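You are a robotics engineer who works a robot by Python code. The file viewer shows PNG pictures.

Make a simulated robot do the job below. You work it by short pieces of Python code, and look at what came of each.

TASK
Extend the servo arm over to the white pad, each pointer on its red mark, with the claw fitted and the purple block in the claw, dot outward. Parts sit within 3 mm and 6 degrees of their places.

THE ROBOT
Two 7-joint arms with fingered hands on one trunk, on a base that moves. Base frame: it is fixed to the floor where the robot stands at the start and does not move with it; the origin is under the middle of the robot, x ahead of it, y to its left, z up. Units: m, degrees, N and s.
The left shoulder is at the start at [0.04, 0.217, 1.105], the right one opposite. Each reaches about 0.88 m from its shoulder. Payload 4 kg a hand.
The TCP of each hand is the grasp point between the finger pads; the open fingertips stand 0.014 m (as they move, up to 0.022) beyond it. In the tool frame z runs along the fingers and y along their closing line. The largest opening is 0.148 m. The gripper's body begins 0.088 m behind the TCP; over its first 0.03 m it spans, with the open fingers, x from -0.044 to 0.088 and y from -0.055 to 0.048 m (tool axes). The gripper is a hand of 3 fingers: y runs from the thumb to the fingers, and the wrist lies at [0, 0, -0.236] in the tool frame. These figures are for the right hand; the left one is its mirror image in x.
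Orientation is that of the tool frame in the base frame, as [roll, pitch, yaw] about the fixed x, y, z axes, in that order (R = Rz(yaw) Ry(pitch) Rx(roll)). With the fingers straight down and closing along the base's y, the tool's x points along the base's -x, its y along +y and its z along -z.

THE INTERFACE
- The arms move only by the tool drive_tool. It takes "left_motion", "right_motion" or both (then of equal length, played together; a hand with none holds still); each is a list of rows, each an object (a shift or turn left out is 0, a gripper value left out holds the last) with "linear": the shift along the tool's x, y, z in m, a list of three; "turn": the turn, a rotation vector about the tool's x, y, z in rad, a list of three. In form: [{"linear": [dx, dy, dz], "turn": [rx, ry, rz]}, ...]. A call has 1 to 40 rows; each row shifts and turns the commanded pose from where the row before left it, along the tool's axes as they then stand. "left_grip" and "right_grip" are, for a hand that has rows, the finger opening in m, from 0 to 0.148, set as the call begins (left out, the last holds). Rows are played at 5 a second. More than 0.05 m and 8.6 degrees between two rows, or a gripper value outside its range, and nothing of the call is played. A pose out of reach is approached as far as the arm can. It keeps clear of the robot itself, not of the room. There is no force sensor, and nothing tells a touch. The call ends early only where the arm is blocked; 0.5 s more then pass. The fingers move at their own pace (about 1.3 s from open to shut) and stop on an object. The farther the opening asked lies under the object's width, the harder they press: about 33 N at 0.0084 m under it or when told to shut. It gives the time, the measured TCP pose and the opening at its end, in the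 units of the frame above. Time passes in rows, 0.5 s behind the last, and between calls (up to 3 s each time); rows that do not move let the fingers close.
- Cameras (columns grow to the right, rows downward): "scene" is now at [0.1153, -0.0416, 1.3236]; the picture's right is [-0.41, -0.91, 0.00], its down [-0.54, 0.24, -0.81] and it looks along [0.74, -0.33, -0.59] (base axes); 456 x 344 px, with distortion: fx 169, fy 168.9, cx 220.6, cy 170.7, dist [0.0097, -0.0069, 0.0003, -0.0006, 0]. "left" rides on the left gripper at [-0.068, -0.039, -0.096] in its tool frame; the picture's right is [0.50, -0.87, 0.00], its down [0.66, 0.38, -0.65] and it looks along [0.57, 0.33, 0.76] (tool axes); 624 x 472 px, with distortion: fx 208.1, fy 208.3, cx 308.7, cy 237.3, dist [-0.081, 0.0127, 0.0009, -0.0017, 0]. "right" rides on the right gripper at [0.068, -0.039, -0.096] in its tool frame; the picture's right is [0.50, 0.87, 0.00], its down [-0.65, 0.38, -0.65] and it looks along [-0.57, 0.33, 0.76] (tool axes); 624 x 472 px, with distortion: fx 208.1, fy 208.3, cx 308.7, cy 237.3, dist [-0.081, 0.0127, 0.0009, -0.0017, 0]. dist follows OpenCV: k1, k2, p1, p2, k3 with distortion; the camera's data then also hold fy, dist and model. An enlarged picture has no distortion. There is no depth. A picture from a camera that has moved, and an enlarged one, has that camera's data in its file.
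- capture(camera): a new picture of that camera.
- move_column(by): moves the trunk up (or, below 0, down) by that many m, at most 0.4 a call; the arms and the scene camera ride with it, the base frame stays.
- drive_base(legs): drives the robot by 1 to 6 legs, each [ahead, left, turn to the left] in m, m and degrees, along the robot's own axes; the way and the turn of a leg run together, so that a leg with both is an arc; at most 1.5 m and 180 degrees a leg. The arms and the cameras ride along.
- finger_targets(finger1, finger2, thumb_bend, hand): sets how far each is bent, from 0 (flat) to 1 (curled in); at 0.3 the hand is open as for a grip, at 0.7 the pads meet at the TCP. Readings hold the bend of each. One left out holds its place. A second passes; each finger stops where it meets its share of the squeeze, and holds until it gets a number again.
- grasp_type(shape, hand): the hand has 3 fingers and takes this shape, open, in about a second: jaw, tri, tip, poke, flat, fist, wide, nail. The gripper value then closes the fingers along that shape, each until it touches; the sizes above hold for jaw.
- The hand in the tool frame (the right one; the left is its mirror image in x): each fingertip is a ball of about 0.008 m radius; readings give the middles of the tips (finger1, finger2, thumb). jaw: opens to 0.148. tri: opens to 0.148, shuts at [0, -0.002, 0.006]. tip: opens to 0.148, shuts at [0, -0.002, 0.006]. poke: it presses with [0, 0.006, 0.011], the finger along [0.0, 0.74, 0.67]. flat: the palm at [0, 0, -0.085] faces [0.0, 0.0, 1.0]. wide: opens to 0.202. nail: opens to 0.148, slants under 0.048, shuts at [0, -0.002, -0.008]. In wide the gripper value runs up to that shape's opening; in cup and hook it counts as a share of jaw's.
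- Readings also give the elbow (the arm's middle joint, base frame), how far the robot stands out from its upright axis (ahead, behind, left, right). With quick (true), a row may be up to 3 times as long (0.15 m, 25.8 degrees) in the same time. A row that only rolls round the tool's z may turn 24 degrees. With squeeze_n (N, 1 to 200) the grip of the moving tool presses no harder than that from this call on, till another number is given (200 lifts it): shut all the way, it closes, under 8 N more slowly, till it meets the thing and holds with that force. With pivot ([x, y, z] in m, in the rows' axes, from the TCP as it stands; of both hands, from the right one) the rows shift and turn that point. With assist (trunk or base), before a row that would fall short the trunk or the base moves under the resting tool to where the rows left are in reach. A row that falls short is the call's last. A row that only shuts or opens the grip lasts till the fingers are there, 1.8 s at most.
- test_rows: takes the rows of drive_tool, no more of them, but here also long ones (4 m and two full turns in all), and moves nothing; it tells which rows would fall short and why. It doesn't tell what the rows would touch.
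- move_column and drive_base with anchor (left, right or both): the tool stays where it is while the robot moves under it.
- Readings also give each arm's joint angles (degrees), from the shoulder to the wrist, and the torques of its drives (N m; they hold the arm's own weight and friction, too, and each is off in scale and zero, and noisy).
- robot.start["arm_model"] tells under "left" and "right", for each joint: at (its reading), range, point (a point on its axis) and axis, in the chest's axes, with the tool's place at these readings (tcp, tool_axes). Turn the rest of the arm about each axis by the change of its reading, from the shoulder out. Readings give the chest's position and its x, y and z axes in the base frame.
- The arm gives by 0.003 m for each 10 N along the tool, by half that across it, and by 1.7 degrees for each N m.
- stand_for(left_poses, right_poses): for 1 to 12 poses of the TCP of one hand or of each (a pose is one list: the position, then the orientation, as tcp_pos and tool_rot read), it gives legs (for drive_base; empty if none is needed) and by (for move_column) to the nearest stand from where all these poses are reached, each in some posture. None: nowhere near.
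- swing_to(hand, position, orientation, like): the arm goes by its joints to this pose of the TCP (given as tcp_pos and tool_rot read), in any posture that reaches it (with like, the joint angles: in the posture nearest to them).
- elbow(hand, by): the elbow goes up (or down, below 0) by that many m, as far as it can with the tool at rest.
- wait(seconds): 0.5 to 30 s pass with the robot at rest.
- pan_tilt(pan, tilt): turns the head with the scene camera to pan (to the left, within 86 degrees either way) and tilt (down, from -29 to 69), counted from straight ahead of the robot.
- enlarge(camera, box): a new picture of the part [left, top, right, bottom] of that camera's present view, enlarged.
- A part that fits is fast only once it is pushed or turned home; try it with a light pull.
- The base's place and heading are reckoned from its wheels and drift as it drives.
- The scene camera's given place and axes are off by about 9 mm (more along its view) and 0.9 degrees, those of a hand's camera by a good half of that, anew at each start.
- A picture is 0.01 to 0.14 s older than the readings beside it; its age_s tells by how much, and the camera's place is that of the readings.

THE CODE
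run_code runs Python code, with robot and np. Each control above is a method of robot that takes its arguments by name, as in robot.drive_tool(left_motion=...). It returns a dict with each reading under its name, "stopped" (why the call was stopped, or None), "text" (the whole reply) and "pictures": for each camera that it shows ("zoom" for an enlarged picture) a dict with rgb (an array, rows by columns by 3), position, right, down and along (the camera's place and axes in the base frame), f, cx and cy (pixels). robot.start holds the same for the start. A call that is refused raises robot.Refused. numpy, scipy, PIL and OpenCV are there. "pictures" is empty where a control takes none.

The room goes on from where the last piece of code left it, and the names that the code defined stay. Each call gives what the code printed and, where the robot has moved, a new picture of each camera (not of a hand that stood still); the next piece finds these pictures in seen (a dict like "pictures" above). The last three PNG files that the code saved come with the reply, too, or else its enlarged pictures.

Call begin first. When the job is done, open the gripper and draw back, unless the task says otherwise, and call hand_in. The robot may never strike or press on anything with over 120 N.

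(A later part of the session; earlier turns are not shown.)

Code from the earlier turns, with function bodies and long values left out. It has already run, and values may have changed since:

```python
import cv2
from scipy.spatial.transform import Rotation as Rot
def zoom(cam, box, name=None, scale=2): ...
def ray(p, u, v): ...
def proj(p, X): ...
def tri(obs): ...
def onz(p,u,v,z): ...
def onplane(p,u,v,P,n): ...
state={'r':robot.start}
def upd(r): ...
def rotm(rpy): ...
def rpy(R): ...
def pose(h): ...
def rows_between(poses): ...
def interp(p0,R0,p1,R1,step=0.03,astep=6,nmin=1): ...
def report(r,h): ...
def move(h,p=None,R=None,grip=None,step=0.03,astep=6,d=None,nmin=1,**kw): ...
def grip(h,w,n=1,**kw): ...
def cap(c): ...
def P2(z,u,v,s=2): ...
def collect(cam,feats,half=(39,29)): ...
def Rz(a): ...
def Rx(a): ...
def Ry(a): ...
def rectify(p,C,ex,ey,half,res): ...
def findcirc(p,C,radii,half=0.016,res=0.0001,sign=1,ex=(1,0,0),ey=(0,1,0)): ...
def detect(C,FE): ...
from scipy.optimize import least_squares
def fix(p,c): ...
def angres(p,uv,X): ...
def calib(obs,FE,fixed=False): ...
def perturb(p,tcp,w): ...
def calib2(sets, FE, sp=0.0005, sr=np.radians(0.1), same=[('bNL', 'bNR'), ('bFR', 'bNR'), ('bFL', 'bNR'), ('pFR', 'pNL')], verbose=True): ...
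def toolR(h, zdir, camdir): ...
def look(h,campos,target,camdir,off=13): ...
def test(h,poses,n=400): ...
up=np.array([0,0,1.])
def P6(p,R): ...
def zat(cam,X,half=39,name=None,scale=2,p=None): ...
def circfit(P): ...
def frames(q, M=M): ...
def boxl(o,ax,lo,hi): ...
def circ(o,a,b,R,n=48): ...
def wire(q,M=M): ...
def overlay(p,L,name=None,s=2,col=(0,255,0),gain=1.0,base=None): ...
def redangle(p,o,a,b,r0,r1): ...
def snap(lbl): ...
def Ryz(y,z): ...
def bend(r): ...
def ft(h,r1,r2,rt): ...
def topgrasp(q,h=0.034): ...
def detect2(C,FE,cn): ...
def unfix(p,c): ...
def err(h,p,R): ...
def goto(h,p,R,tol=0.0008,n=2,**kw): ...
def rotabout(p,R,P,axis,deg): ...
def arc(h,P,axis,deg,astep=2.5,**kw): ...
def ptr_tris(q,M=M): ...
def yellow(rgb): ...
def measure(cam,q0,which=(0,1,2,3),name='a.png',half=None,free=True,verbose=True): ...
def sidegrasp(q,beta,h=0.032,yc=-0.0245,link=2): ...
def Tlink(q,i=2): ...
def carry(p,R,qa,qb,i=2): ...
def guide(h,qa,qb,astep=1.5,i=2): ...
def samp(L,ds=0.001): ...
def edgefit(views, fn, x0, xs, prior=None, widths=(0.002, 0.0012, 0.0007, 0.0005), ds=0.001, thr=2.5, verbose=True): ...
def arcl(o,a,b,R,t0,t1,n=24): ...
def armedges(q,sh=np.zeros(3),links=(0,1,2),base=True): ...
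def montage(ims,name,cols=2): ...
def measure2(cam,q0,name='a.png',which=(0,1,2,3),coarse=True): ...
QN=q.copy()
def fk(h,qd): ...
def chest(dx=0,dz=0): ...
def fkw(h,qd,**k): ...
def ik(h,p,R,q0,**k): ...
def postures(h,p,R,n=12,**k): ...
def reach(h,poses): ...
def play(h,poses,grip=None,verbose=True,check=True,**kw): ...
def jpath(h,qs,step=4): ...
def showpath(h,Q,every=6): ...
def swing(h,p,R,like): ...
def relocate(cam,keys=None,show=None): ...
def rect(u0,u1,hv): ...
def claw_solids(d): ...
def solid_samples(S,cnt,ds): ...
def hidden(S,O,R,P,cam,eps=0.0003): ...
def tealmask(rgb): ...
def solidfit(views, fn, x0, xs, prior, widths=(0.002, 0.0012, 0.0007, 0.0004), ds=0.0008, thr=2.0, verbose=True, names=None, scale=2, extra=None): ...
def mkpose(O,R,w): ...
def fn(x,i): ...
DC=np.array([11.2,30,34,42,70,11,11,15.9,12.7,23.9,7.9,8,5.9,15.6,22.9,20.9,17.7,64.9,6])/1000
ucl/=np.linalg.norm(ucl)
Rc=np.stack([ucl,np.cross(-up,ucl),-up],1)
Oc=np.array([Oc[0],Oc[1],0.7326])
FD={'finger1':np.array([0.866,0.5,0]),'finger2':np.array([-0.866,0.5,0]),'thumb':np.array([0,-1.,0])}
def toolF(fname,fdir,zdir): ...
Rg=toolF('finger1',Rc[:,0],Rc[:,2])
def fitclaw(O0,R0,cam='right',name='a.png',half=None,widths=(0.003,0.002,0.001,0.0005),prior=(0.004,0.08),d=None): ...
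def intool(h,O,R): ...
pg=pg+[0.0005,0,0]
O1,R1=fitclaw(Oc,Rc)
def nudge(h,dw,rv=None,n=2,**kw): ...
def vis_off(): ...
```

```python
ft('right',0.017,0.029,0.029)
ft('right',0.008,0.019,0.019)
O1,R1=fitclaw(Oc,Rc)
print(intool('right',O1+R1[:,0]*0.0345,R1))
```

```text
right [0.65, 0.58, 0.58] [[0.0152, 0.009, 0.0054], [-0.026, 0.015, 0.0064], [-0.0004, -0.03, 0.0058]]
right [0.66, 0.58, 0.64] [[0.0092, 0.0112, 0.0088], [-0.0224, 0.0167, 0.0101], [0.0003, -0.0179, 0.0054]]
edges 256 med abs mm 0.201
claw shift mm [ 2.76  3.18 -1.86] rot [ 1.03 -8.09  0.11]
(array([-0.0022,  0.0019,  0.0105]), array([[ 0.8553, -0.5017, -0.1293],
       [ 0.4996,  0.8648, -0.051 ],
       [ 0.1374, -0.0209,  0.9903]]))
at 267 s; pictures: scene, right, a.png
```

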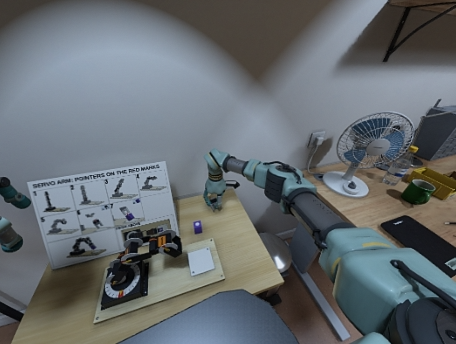

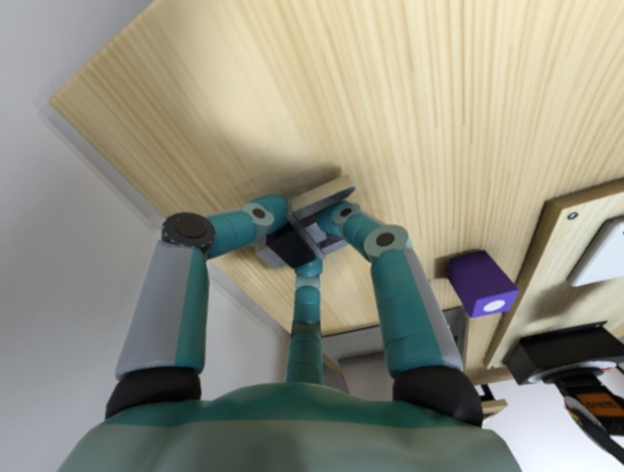

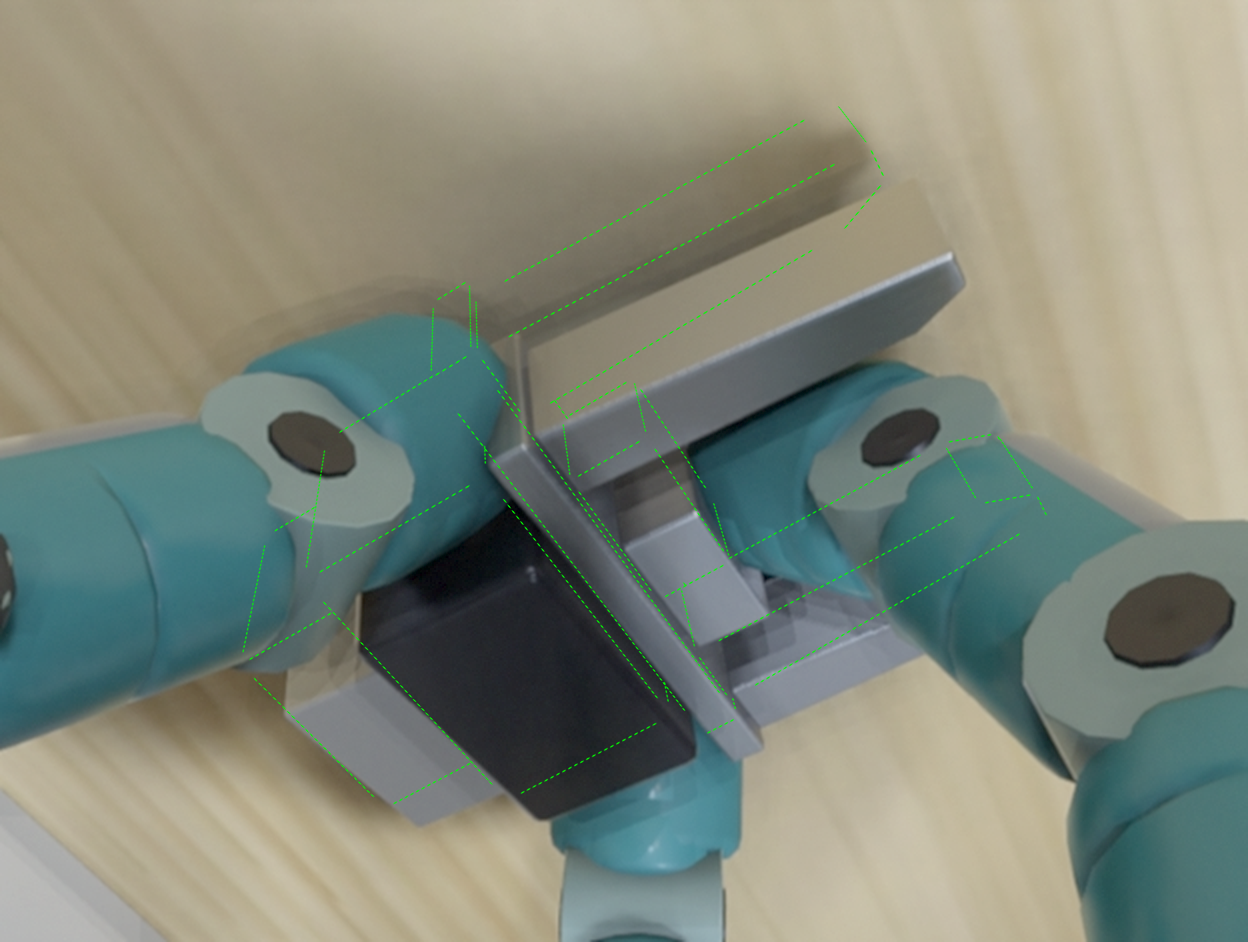

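```python
def pnp(z,corr,O0,R0,s=2):
    P=np.array([c[0] for c in corr])/1000; uv=np.array([P2(z,*c[1],s)[1:] for c in corr])
    def f(x):
        O,R=mkpose(O0,R0,x); return (proj(z,O+P@R.T)-uv).ravel()
    so=least_squares(f,np.zeros(6),x_scale=[.001]*3+[.01]*3); print('pnp rms px',np.sqrt(np.mean(so.fun**2))); return mkpose(O0,R0,so.x)
p=cap('right'); X=Oc+Rc[:,0]*0.035; z=zat('right',X,p['f']*0.056/((X-p['position'])@p['along']),p=p)
corr=[((70,-20.9,-6),(951,253)),((70,-17.7,-6),(964,285)),((34,-23.9,-7.9),(527,445)),((34,23.9,-7.9),(762,745)),((30,23.9,-7.9),(735,759)),((42,-8,-5.9),(696,511)),((42,8,-5.9),(768,614)),((0,-11,-11),(286,712)),((0,11,-11),(419,826)),((70,-20.9,6),(917,180))]
O1,R1=pnp(z,corr,Oc,Rc)
O1,R1=fitclaw(O1,R1,widths=(0.001,0.0006,0.0004))
print(O1+R1[:,0]*0.0345-(Oc+Rc[:,0]*0.0345),np.degrees(Rot.from_matrix(R1@Rc.T).as_rotvec()))
def tips_in(h,O,R):
    p,Rt=pose(h); return np.round((p+np.array(state['r'][h+'_fingertips'])@Rt.T-O)@R*1000,1)
print(tips_in('right',O1,R1))
```

```text
pnp rms px 1.0131523352412677
edges 582 med abs mm 0.101
claw shift mm [-0.24 -0.29  0.49] rot [-0.56 -0.25 -0.13]
[0.0005 0.0075 0.002 ] [-8.6125 -3.0024 -1.9672]
[[ 46.8  -2.2   1.8]
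 [ 23.   19.4   1.2]
 [ 23.6 -22.2   2.6]]
at 267 s; pictures: a.png
```

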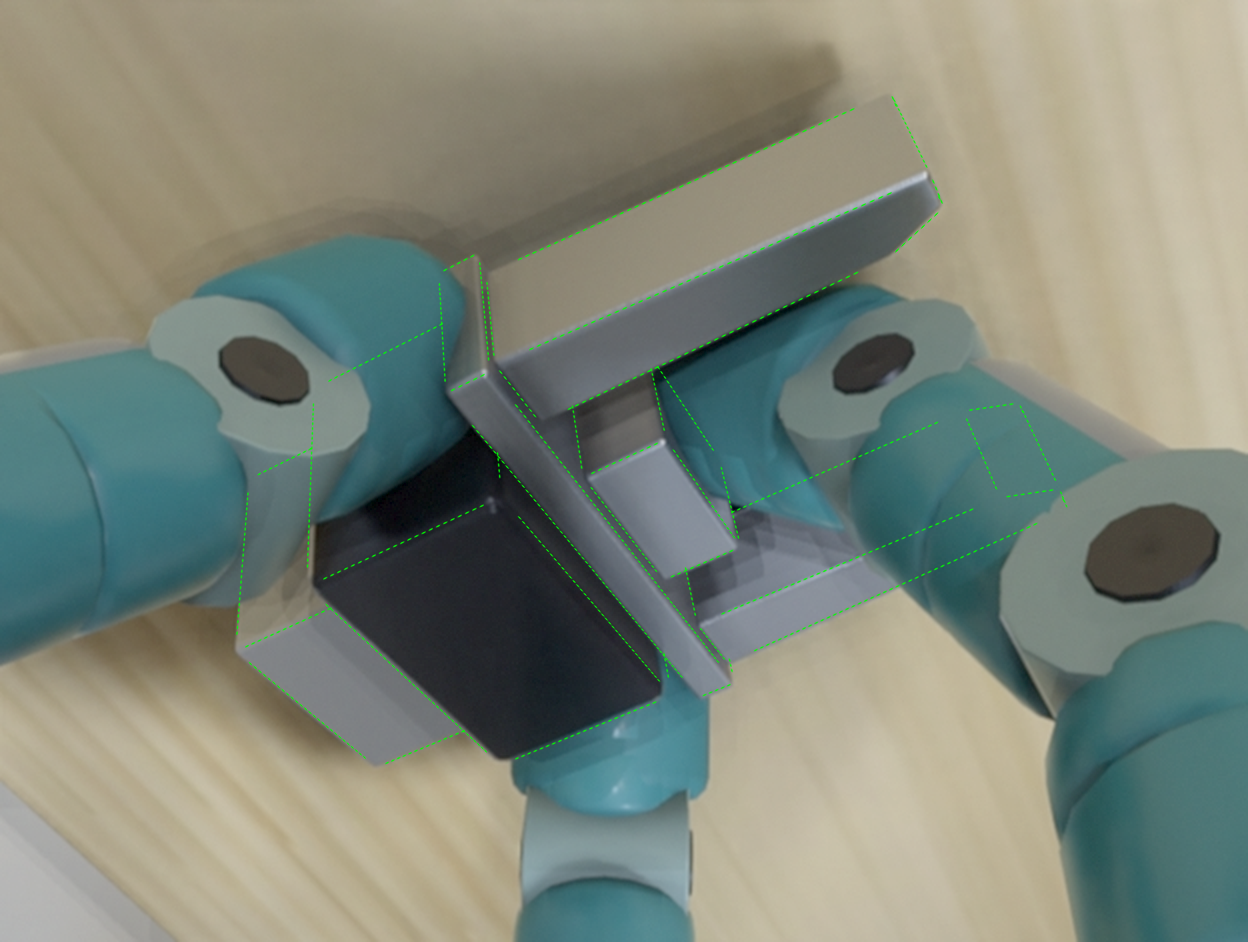

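```python
def coarse(z,fnS,O0,R0,ctr,rt=0.008,rr=0.2,iters=7,N=250):
    # global search of a solid's pose on blurred edge maps
    g=(255*(z['rgb']/255.)**0.55).astype(np.float32); tm=tealmask(z['rgb'])
    g=cv2.GaussianBlur(g,(0,0),1.2); gx=cv2.Sobel(g,cv2.CV_32F,1,0)/8; gy=cv2.Sobel(g,cv2.CV_32F,0,1)/8
    Jxx=(gx*gx).mean(2);Jyy=(gy*gy).mean(2);Jxy=(gx*gy).mean(2); m=Jxx+Jyy; s=(m/(m+4))/(m+1e-6)*(~tm)
    c2=(Jxx-Jyy)*s; s2=2*Jxy*s
    P,Tn=solid_samples(fnS,{},0.0015); rng=np.random.default_rng(0); H,W=m.shape
    C=O0+R0@ctr; mu=np.zeros(6); cov=np.diag(np.r_[[rt/2]*3,[rr/2]*3]**2); mpp=((C-z['position'])@z['along'])/z['f']
    for it,bl in enumerate(np.geomspace(0.002,0.0004,iters)):
        A=cv2.GaussianBlur(c2,(0,0),bl/mpp);B=cv2.GaussianBlur(s2,(0,0),bl/mpp)
        C1,R1=mkpose(C,R0,mu); O1=C1-R1@ctr; v=~hidden(fnS,O1,R1,O1+P@R1.T,z['position']); Pv=P[v]-ctr; Tv=Tn[v]
        for rep in range(2):
            X=rng.multivariate_normal(mu,cov,N); sc_=[]
            for x in X:
                C1,R1=mkpose(C,R0,x); W_=C1+Pv@R1.T; uv=proj(z,W_); t=proj(z,W_+Tv@R1.T*1e-4)-uv; an=2*np.arctan2(t[:,0],-t[:,1])
                i=np.clip(uv[:,1],0,H-1).astype(int);j=np.clip(uv[:,0],0,W-1).astype(int)
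                sc_.append(np.maximum(A[i,j]*np.cos(an)+B[i,j]*np.sin(an),0).sum())
            E=X[np.argsort(sc_)[-N//8:]]; cov=0.3*cov+0.7*((E-mu).T@(E-mu))/len(E); mu=E.mean(0)
    C1,R1=mkpose(C,R0,mu); return C1-R1@ctr,R1
def findclaw(O0,R0,cam='right',name='a.png',rt=0.008,rr=0.2):
    p=cap(cam); X=O0+R0[:,0]*0.035; z=zat(cam,X,p['f']*0.062/((X-p['position'])@p['along']),p=p)
    O,R=coarse(z,claw_solids(DC),O0,R0,np.array([0.035,0,0]),rt,rr)
    return fitclaw(O,R,cam,name,widths=(0.0015,0.001,0.0006,0.0004))
ft('right',0.008,0.019,0.025)
upd(robot.wait(seconds=0.5))
O1,R1=findclaw(Oc+[0,0.003,0],Rc)
print(O1+R1[:,0]*0.0345-(Oc+Rc[:,0]*0.0345),np.degrees(Rot.from_matrix(R1@Rc.T).as_rotvec()))
print(state['r']['right_fingertips']); print(tips_in('right',O1,R1), err('right',pg,Rg))
```

```text
right [0.7, 0.63, 0.53] [[0.0101, 0.0015, 0.0046], [-0.0204, 0.0067, 0.0065], [-0.0002, -0.0349, 0.0041]]
edges 635 med abs mm 0.073
claw shift mm [-0.13 -0.34  0.29] rot [-0.34  0.02 -0.04]
[ 0.0047 -0.0053  0.0026] [-1.2266  0.3255  4.1817]
[[0.0101, 0.0015, 0.0046], [-0.0203, 0.0061, 0.0052], [-0.0002, -0.0349, 0.0041]]
[[ 47.    1.9   0.9]
 [ 21.8  19.4   1. ]
 [ 21.8 -26.2   0.7]] (array([ 1.1, -0.4,  0.4]), array([-0.2, -0.1,  0.3]))
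at 268 s; pictures: scene, right, a.png
```

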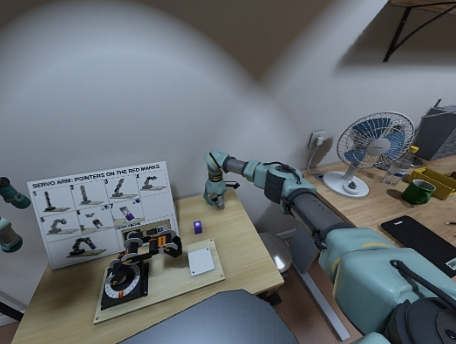

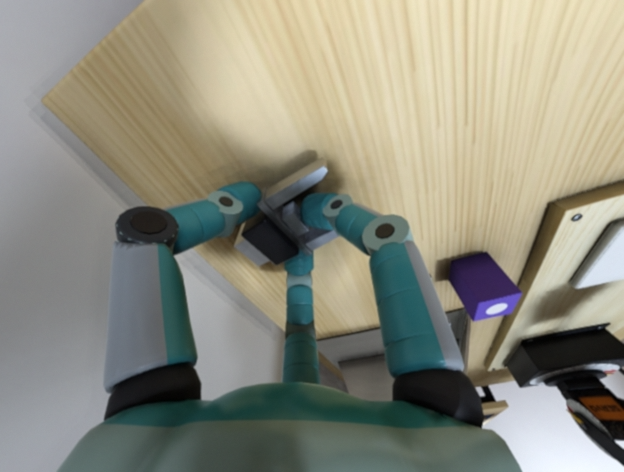

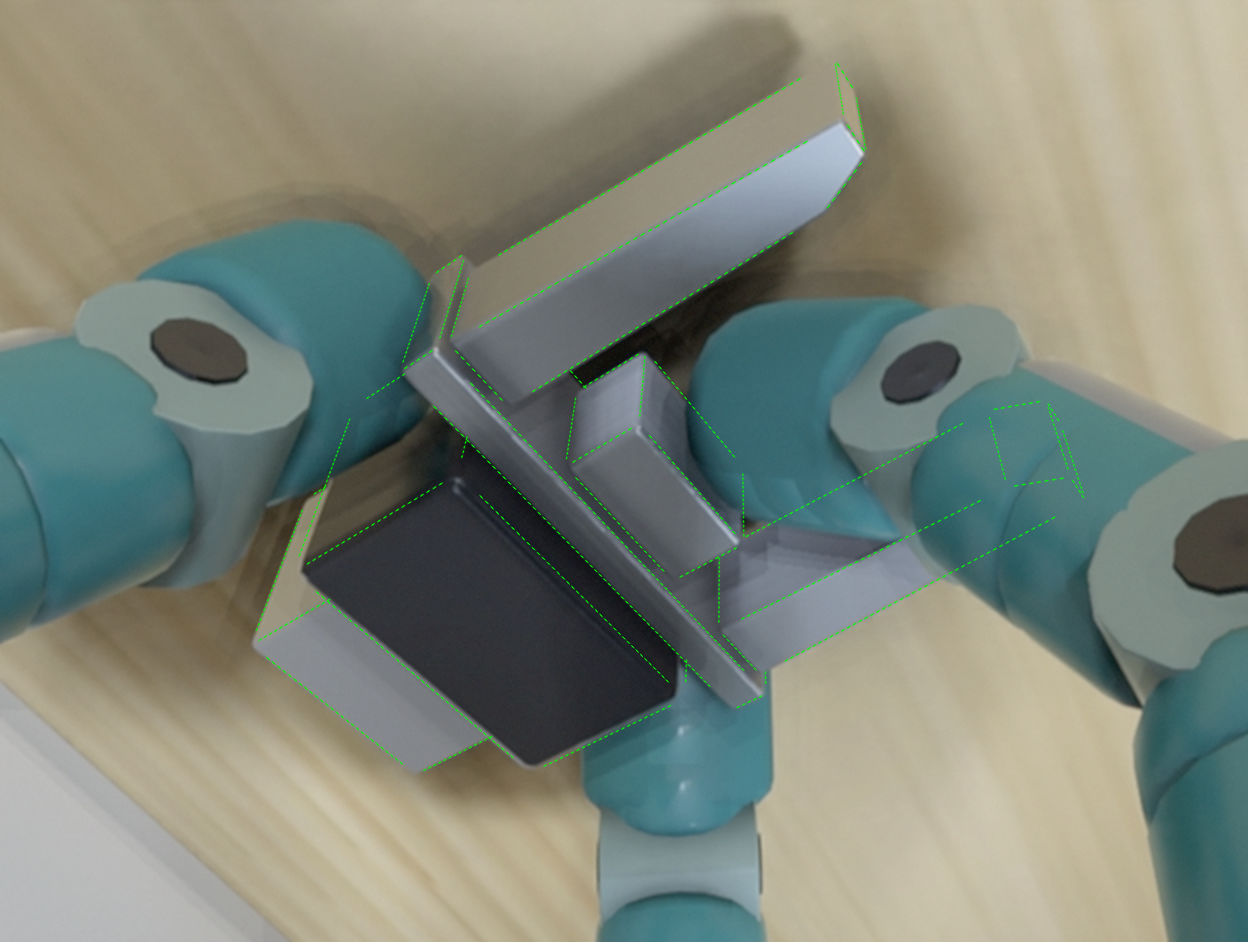

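```python
r=upd(robot.finger_targets(thumb_bend=bend(0.024),hand='right')); print(r['right_bend'],r['right_fingertips'])
r=upd(robot.wait(seconds=1)); print(r['right_bend'],r['right_fingertips'])
O1,R1=findclaw(O1,R1)
print(O1+R1[:,0]*0.0345-(Oc+Rc[:,0]*0.0345),np.degrees(Rot.from_matrix(R1@Rc.T).as_rotvec()))
print(tips_in('right',O1,R1), err('right',pg,Rg))
```

```text
[0.7, 0.64, 0.6] [[0.0113, -0.0009, 0.0036], [-0.0192, 0.0069, 0.0045], [-0.0001, -0.0321, 0.0089]]
[0.7, 0.64, 0.6] [[0.0113, -0.0009, 0.0036], [-0.0192, 0.0069, 0.0045], [-0.0001, -0.0321, 0.0089]]
edges 658 med abs mm 0.095
claw shift mm [-0.13 -0.37  0.36] rot [-0.33 -0.12 -0.15]
[ 0.0044 -0.0072  0.0028] [7.897  1.3273 4.0971]
[[ 46.8   2.5   0.4]
 [ 22.8  22.6   3.6]
 [ 22.8 -21.    1.8]] (array([0.8, 0.9, 0.6]), array([-0.2, -0.2,  0.2]))
at 270 s; pictures: scene, right, a.png
```

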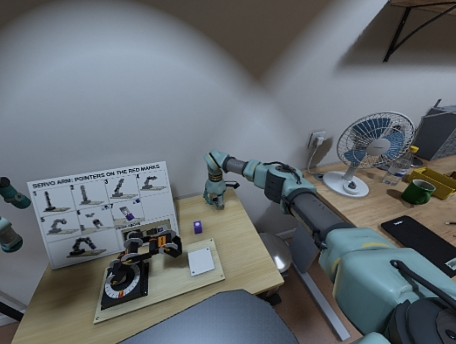

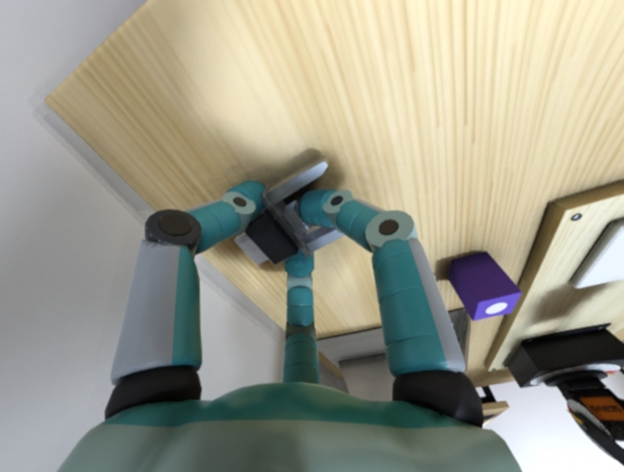

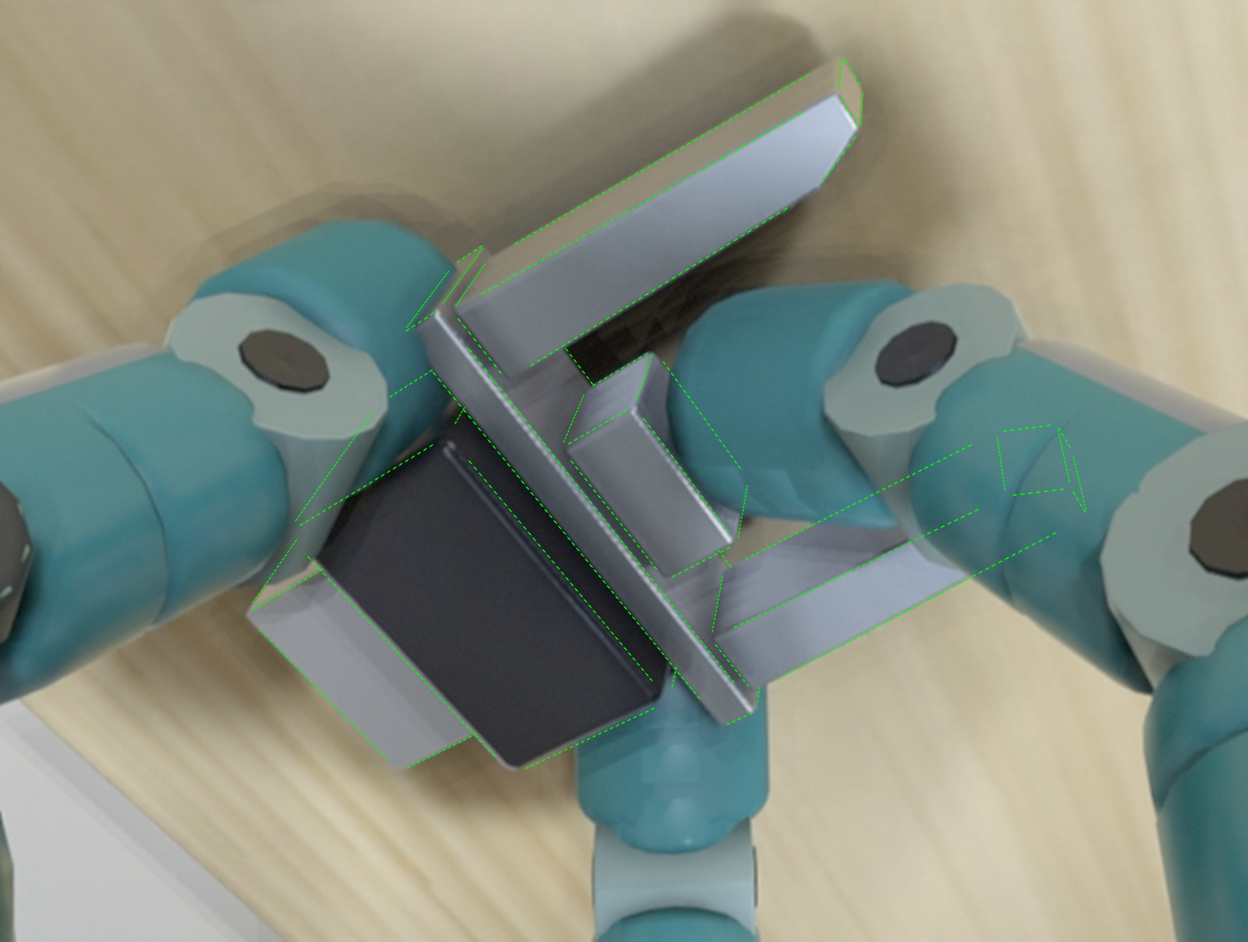

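```python
nudge('right',[0,0,-0.001])
ft('right',0.016,0.030,0.034)
ft('right',0.024,0.038,0.041)
upd(robot.wait(seconds=0.5))
O1,R1=findclaw(O1,Rc)
print(O1+R1[:,0]*0.0345-(Oc+Rc[:,0]*0.0345),np.degrees(Rot.from_matrix(R1@Rc.T).as_rotvec()))
print(tips_in('right',O1,R1), err('right',pg,Rg))
```

```text
right [0.65, 0.58, 0.55] [[0.0158, 0.0075, 0.0055], [-0.0278, 0.0153, 0.0063], [0.0005, -0.0366, 0.0058]]
right [0.61, 0.53, 0.52] [[0.0215, 0.0117, 0.0065], [-0.0339, 0.0202, 0.0061], [0.0007, -0.041, 0.006]]
edges 806 med abs mm 0.082
claw shift mm [-0.15 -0.26  0.22] rot [-0.41  0.09  0.09]
[ 0.0061 -0.0062  0.0014] [-0.1635  0.1798  2.416 ]
[[ 64.6   6.3   2.1]
 [ 19.7  39.8   1.5]
 [ 21.5 -30.5   1.5]] (array([-0.2, -0.3, -0.1]), array([-0.1, -0. ,  0.4]))
at 274 s; pictures: scene, right, a.png
```

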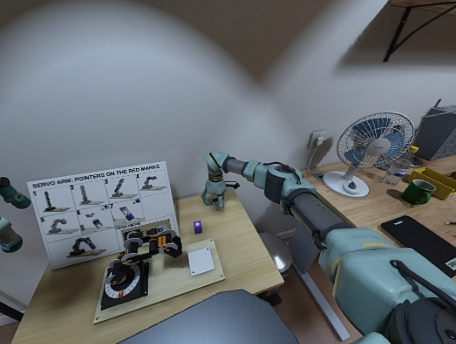

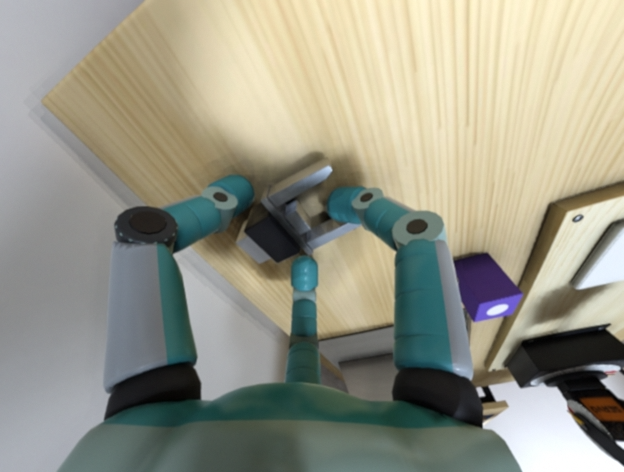

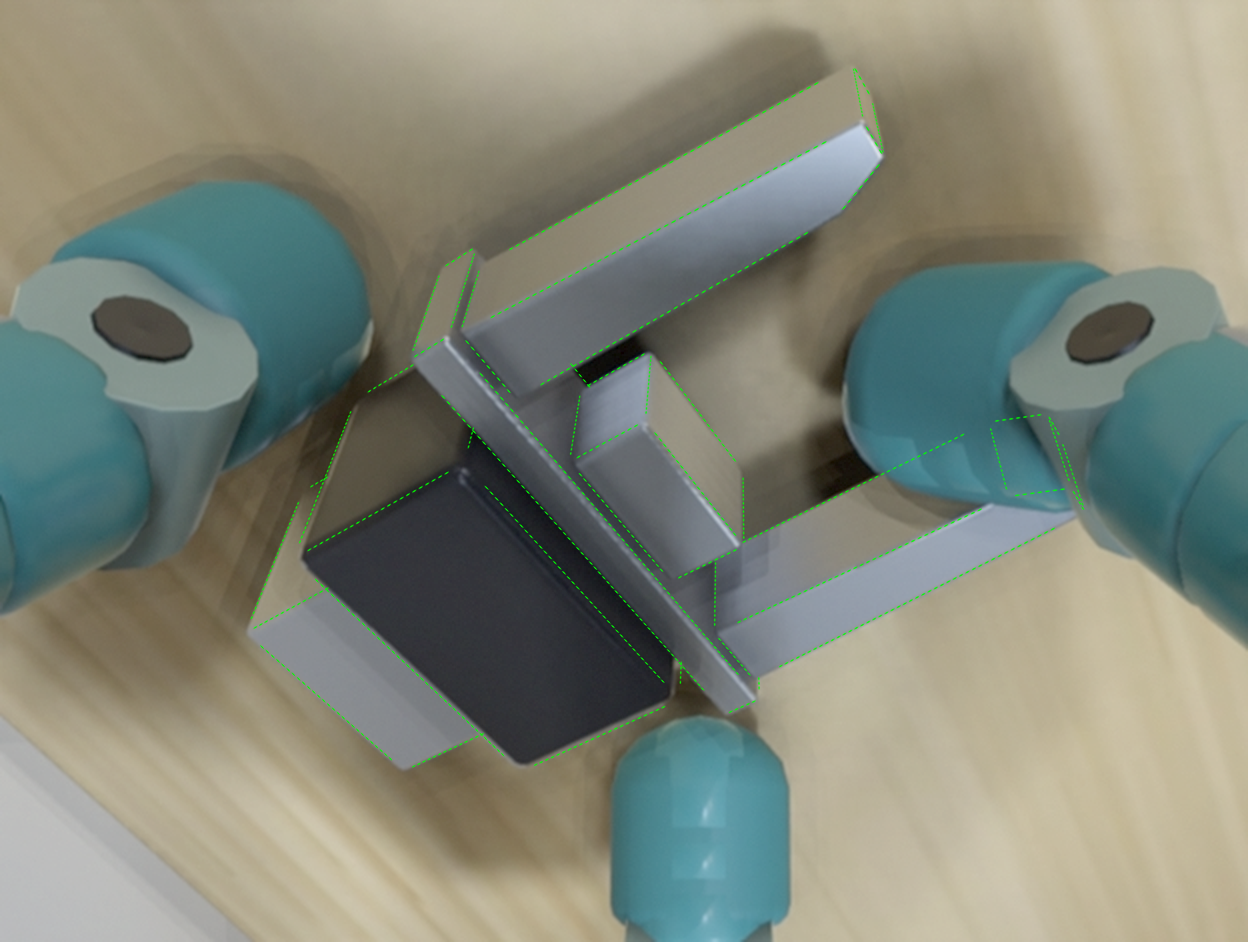

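```python
Oc=O1.copy(); ucl=R1[:,0].copy(); ucl[2]=0; ucl/=np.linalg.norm(ucl); Rc=np.stack([ucl,np.cross(-up,ucl),-up],1); Oc=O1+R1[:,0]*0.035-ucl*0.035
Rg=toolF('finger1',Rc[:,0],Rc[:,2]); pg=Oc+Rc[:,0]*0.0345-Rg[:,2]*0.006
goto('right',pg,Rg,tol=0.001)
O1,R1=fitclaw(Oc,Rc,name=None); print(tips_in('right',O1,R1))
for re,rl in [(0.017,0.030),(0.0145,0.027),(0.0125,0.025),(0.011,0.0235)]:
    ft('right',re,rl,rl)
    O1,R1=fitclaw(O1,R1,name='a.png',widths=(0.002,0.001,0.0005))
    print(np.round((O1+R1[:,0]*0.0345-(Oc+Rc[:,0]*0.0345))*1000,1),np.round(np.degrees(Rot.from_matrix(R1@Rc.T).as_rotvec()),1),tips_in('right',O1,R1).tolist())
```

```text
right t 275.5 stopped None err [ 1.5 -0.2 -0.3] [-0.1  0.2 -0.2]
edges 741 med abs mm 0.12
claw shift mm [-1.23  1.05 -1.73] rot [-0.27  0.31  0.01]
[[ 56.3  -1.9  -0.9]
 [ 12.4  33.   -1.5]
 [ 12.1 -37.3  -1.4]]
right [0.65, 0.58, 0.58] [[0.0145, 0.0092, 0.0065], [-0.0269, 0.0146, 0.0059], [0.0, -0.0306, 0.0052]]
edges 691 med abs mm 0.109
claw shift mm [-0.11 -0.09  0.18] rot [-0.38  0.06 -0.01]
[-1.3  1.  -1.5] [-0.7  0.4 -0. ] [[49.0, -0.6, -0.7], [15.7, 24.6, -1.7], [16.6, -28.0, -1.9]]
right [0.66, 0.59, 0.59] [[0.013, 0.0082, 0.0055], [-0.0249, 0.0142, 0.006], [0.0, -0.0281, 0.0064]]
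edges 673 med abs mm 0.111
claw shift mm [1.53 0.02 0.02] rot [ 0.   -0.06  0.01]
[ 0.2  1.  -1.5] [-0.7  0.3  0. ] [[48.7, -0.7, -1.7], [18.7, 23.3, -1.4], [19.5, -25.8, -0.6]]
right [0.67, 0.6, 0.6] [[0.0113, 0.0063, 0.0064], [-0.0228, 0.0134, 0.0058], [-0.0001, -0.0263, 0.0054]]
edges 633 med abs mm 0.124
claw shift mm [1.73 0.24 0.01] rot [-0.07 -0.15 -0.14]
[ 1.9  1.2 -1.5] [-0.7  0.2 -0.1] [[48.0, -1.8, -0.6], [22.1, 21.5, -1.4], [21.8, -24.3, -1.4]]
right [0.67, 0.6, 0.6] [[0.0113, 0.0061, 0.0073], [-0.0215, 0.013, 0.0074], [0.0004, -0.0246, 0.0045]]
edges 600 med abs mm 0.126
claw shift mm [0.03 0.1  0.21] rot [-2.09 -1.94  0.14]
[ 2.   1.3 -1.3] [-2.8 -1.8 -0. ] [[47.9, -1.9, -0.2], [23.0, 20.5, -0.4], [23.1, -23.1, -1.2]]
at 280 s; pictures: scene, right, a.png
```

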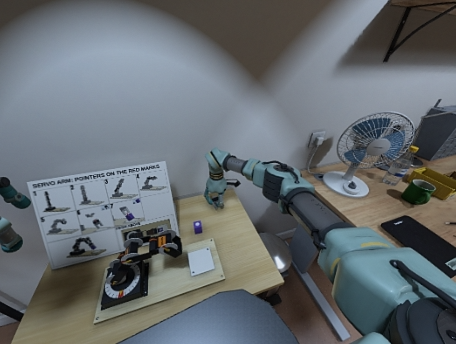

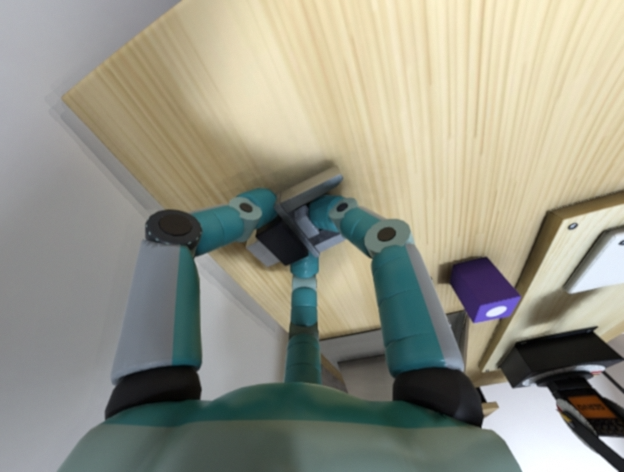

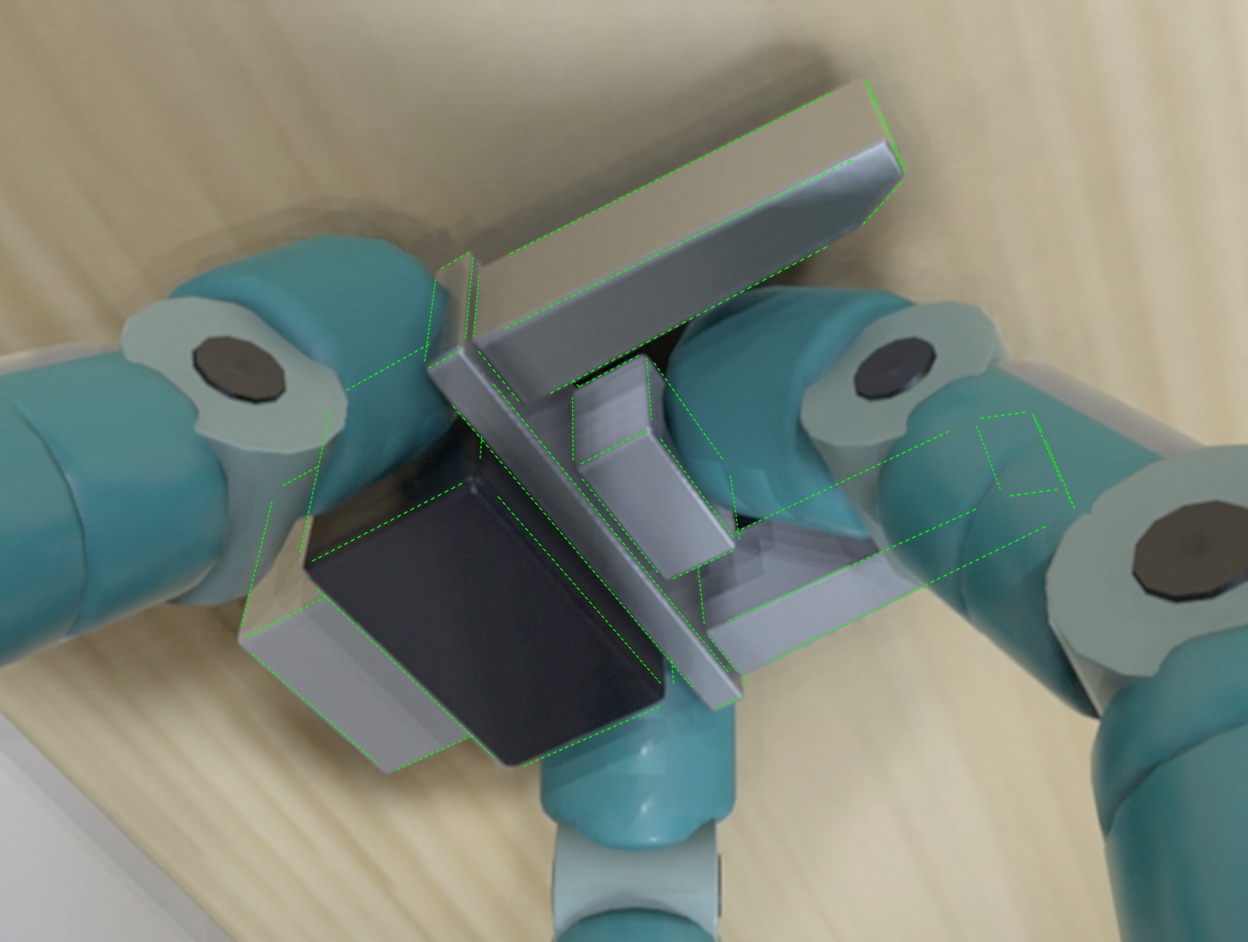

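```python
ft('right',0.010,0.0228,0.0228)
O1,R1=fitclaw(O1,R1,name=None,widths=(0.002,0.001,0.0005))
CT=intool('right',O1,R1); print(CT)
def fromtool(h,t,Rr):
    p,R=pose(h); return p+R@t,R@Rr
r=move('right',d=[0,0,0.03],step=0.006)
O1,R1=fitclaw(*fromtool('right',*CT)); CT=intool('right',O1,R1); print(CT,tips_in('right',O1,R1).tolist())
```

```text
right [0.67, 0.61, 0.61] [[0.012, 0.0068, 0.005], [-0.0214, 0.0143, 0.0053], [0.0002, -0.0235, 0.0049]]
edges 549 med abs mm 0.106
claw shift mm [-2.3  -0.09  1.45] rot [1.04 3.96 1.55]
(array([-0.0301, -0.014 ,  0.0056]), array([[ 0.8792, -0.4745,  0.0425],
       [ 0.4752,  0.8799, -0.0067],
       [-0.0342,  0.026 ,  0.9991]]))
right t 283.4 stopped None pos [0.7795, -0.2445, 0.7708] rot [180.0, -0.3, -148.0] w 0.0175
edges 620 med abs mm 0.11
claw shift mm [ 0.69  0.03 -0.58] rot [ 1.33 -2.19 -1.84]
(array([-0.0302, -0.0153,  0.0048]), array([[ 0.8641, -0.5032, -0.002 ],
       [ 0.5032,  0.8641, -0.0064],
       [ 0.0049,  0.0045,  1.    ]])) [[46.3, -2.9, 0.9], [20.6, 20.1, -0.2], [21.7, -22.2, 1.0]]
at 283 s; pictures: scene, right, a.png
```

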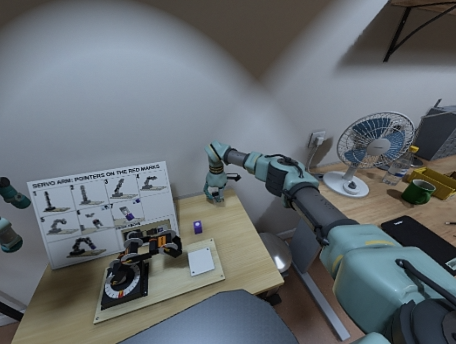

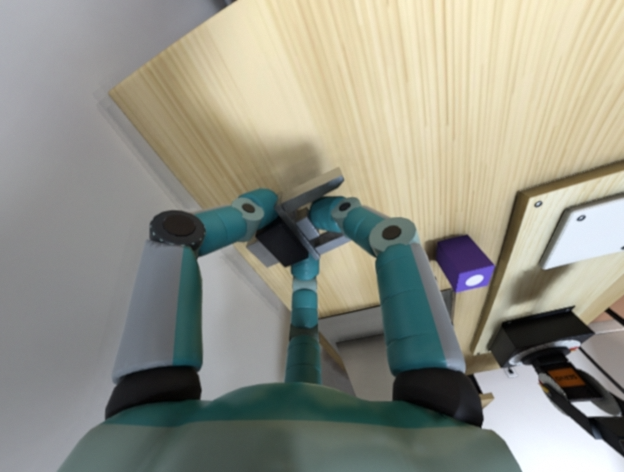

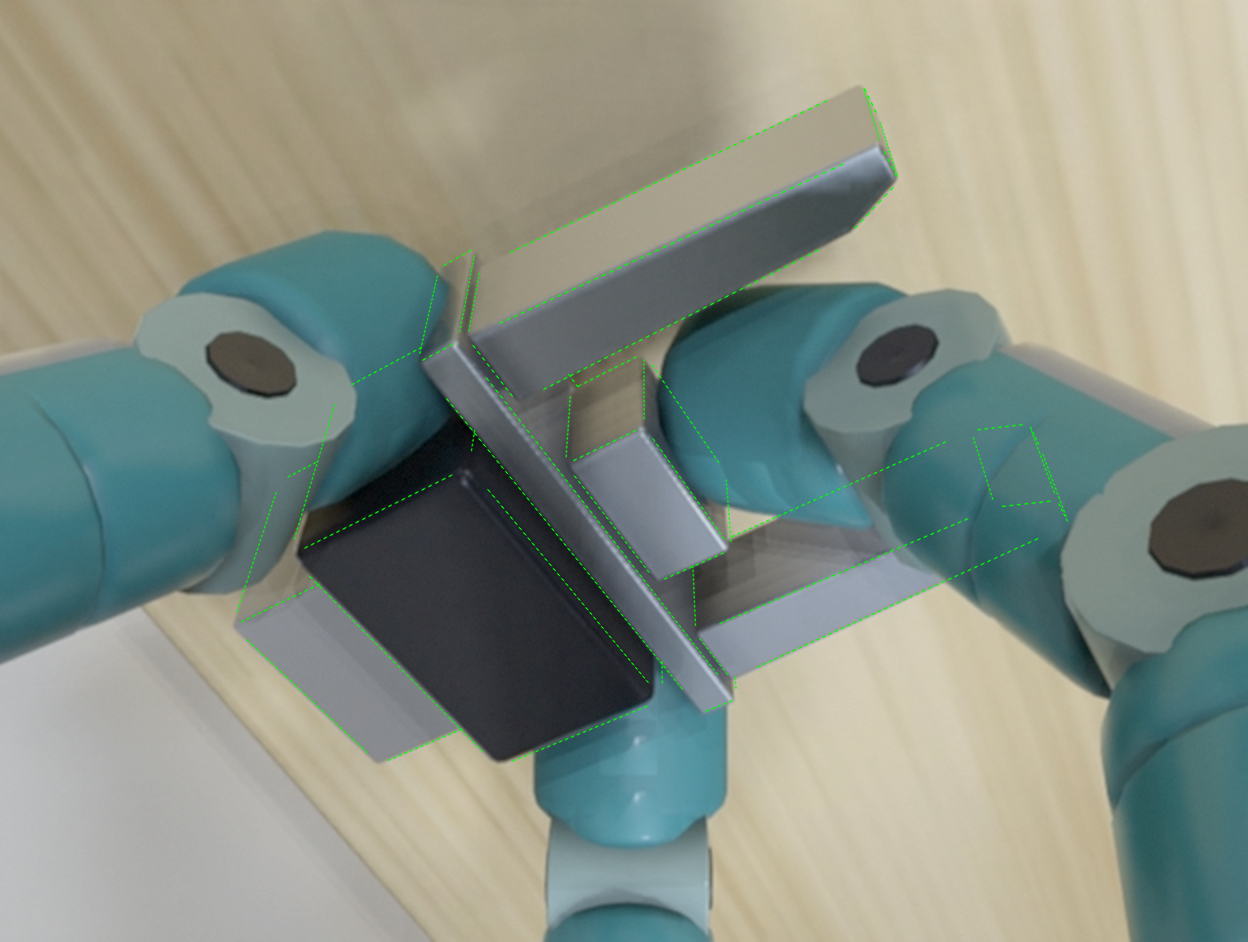

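```python
r=move('right',[0.72,-0.26,0.86],step=0.015); print(r['right_joint angles'])
def toolfor(O,R,CT):
    Rt=R@CT[1].T; return O-Rt@CT[0],Rt
o3,u3,v3,n3=frames(QN)[2]; R3=np.stack([u3,v3,n3],1)
pin,Rin=toolfor(o3+u3*0.050,R3,CT); print(pin,rpy(Rin),pin-Rin[:,2]*0.236)
for dx,dz in [(0,0),(-0.06,0),(-0.135,0),(-0.135,0.08),(-0.06,0.12)]:
    print(dx,dz); postures('right',pin,Rin,dx=dx,dz=dz)
pl=cap('left'); ps=cap('scene')
zl=fix(zoom('left',[200,240,350,360],'a.png'),'left'); zs=fix(zoom('scene',[120,270,300,344],'b.png'),'scene')
```

```text
right t 285.9 stopped None pos [0.7176, -0.2567, 0.8598] rot [-180.0, -0.3, -148.3] w 0.0175
[86.5, 37.5, -85.2, 78.3, -130.2, 112.5, 62.2]
[ 0.5458 -0.047   0.8168] [-90.438   32.5696 -96.4409] [ 0.3112 -0.0215  0.8183]
0 0
    [  13.   16.  -76.  122.  -37. -107.  -41.] margin 22 elbow [ 0.26 -0.29  0.76]
    [ 22.  18. -87. 122.  70. 123.  66.] margin 22 elbow [ 0.31 -0.3   0.78]
    [-29. -23. -22. 122. -80. -16. -90.] margin 0 elbow [ 0.04 -0.06  0.8 ]
    [  40.   16. -107.  122.   17. -164.   13.] margin 0 elbow [ 0.4  -0.29  0.83]
    [-12.   2. -46. 122. -63. -61. -68.] margin 22 elbow [ 0.12 -0.21  0.75]
-0.06 0
    [  23.   17.  -76.  116.  -28. -107.  -37.] margin 28 elbow [ 0.26 -0.29  0.78]
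    [ 28.  18. -82. 116.  82. 115.  74.] margin 28 elbow [ 0.29 -0.3   0.79]
    [ -18.  -23.  -19.  116.  -65.  -21. -101.] margin 0 elbow [ 0.04 -0.06  0.78]
    [  53.   15. -112.  116.   33. -164.   27.] margin 0 elbow [ 0.4  -0.28  0.88]
-0.135 0
    [  36.   17.  -81.  106.  -17. -107.  -28.] margin 38 elbow [ 0.25 -0.29  0.82]
    [ 34.  17. -78. 106.  95. 104.  84.] margin 38 elbow [ 0.25 -0.29  0.81]
    [  -5.  -23.  -14.  106.  -59.  -23. -103.] margin 0 elbow [ 0.04 -0.07  0.77]
    [  60.   15. -112.  106.   22. -139.   14.] margin 25 elbow [ 0.35 -0.28  0.92]
-0.135 0.08
    [ 29.  15. -79.  91. -30. -96. -22.] margin 38 elbow [ 0.22 -0.28  0.88]
    [ 29.  15. -78.  91.  92.  95. 100.] margin 38 elbow [ 0.22 -0.28  0.87]
    [  56.   10. -120.   91.   18. -132.   22.] margin 27 elbow [ 0.33 -0.25  0.97]
    [  -5.  -21.  -11.   91. -106.  -18.  -53.] margin 2 elbow [ 0.04 -0.08  0.85]
-0.06 0.12
    [ 19.  15. -80.  92. -39. -99. -18.] margin 38 elbow [ 0.24 -0.28  0.89]
    [ 22.  16. -85.  92.  81. 104. 100.] margin 39 elbow [ 0.25 -0.28  0.9 ]
    [  51.    7. -129.   92.   36. -156.   46.] margin 8 elbow [ 0.39 -0.23  0.98]
    [ -14.  -13.  -21.   92. -110.  -31.  -37.] margin 10 elbow [ 0.06 -0.12  0.88]
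at 286 s; pictures: scene, right, a.png, b.png
```

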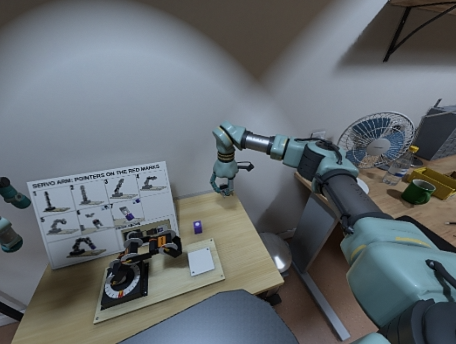

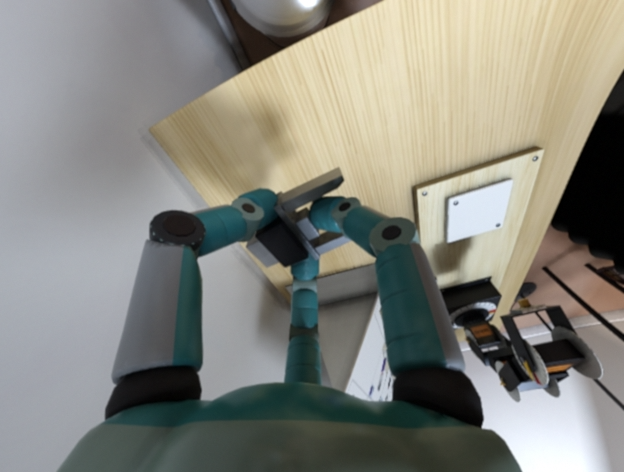

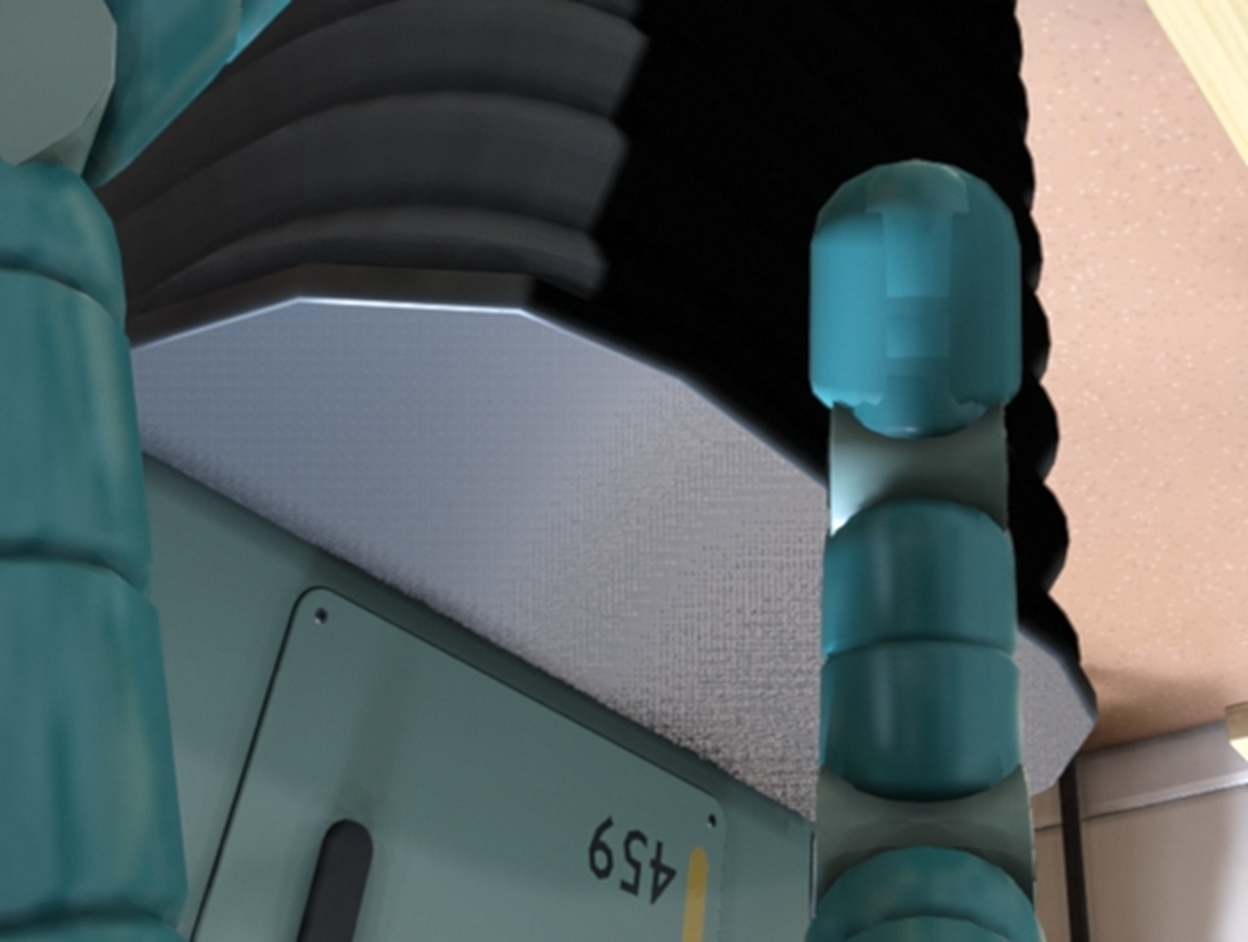

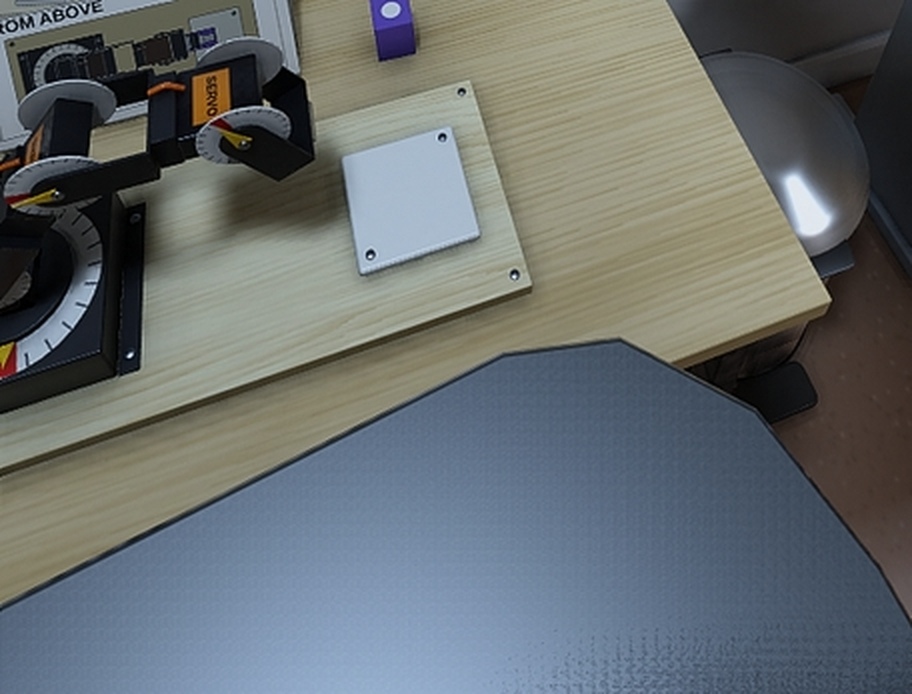

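```python
for zz in (0.85,0.9,0.93,0.96,1.0):
    print(zz,onz(*P2(zs,502,354),zz),onz(*P2(zs,622,340),zz),onz(*P2(zl,680,378),zz),onz(*P2(zl,522,312),zz))
print(state['r']['chest position'])
```

```text
0.85 [ 0.4044 -0.0957  0.85  ] [ 0.3868 -0.1509  0.85  ] [ 0.2275 -0.0543  0.85  ] [0.2077 0.0069 0.85  ]
0.9 [ 0.3889 -0.089   0.9   ] [ 0.3731 -0.1384  0.9   ] [ 0.278 -0.004  0.9  ] [0.261  0.0482 0.9   ]
0.93 [ 0.3796 -0.0851  0.93  ] [ 0.3649 -0.131   0.93  ] [0.3082 0.0262 0.93  ] [0.293 0.073 0.93 ]
0.96 [ 0.3703 -0.0811  0.96  ] [ 0.3567 -0.1235  0.96  ] [0.3384 0.0563 0.96  ] [0.325  0.0977 0.96  ]
1.0 [ 0.3578 -0.0758  1.    ] [ 0.3458 -0.1136  1.    ] [0.3788 0.0966 1.    ] [0.3676 0.1308 1.    ]
[0.1394, 0.0007, 1.1063]
at 286 s; pictures: none, as the robot has not moved
```

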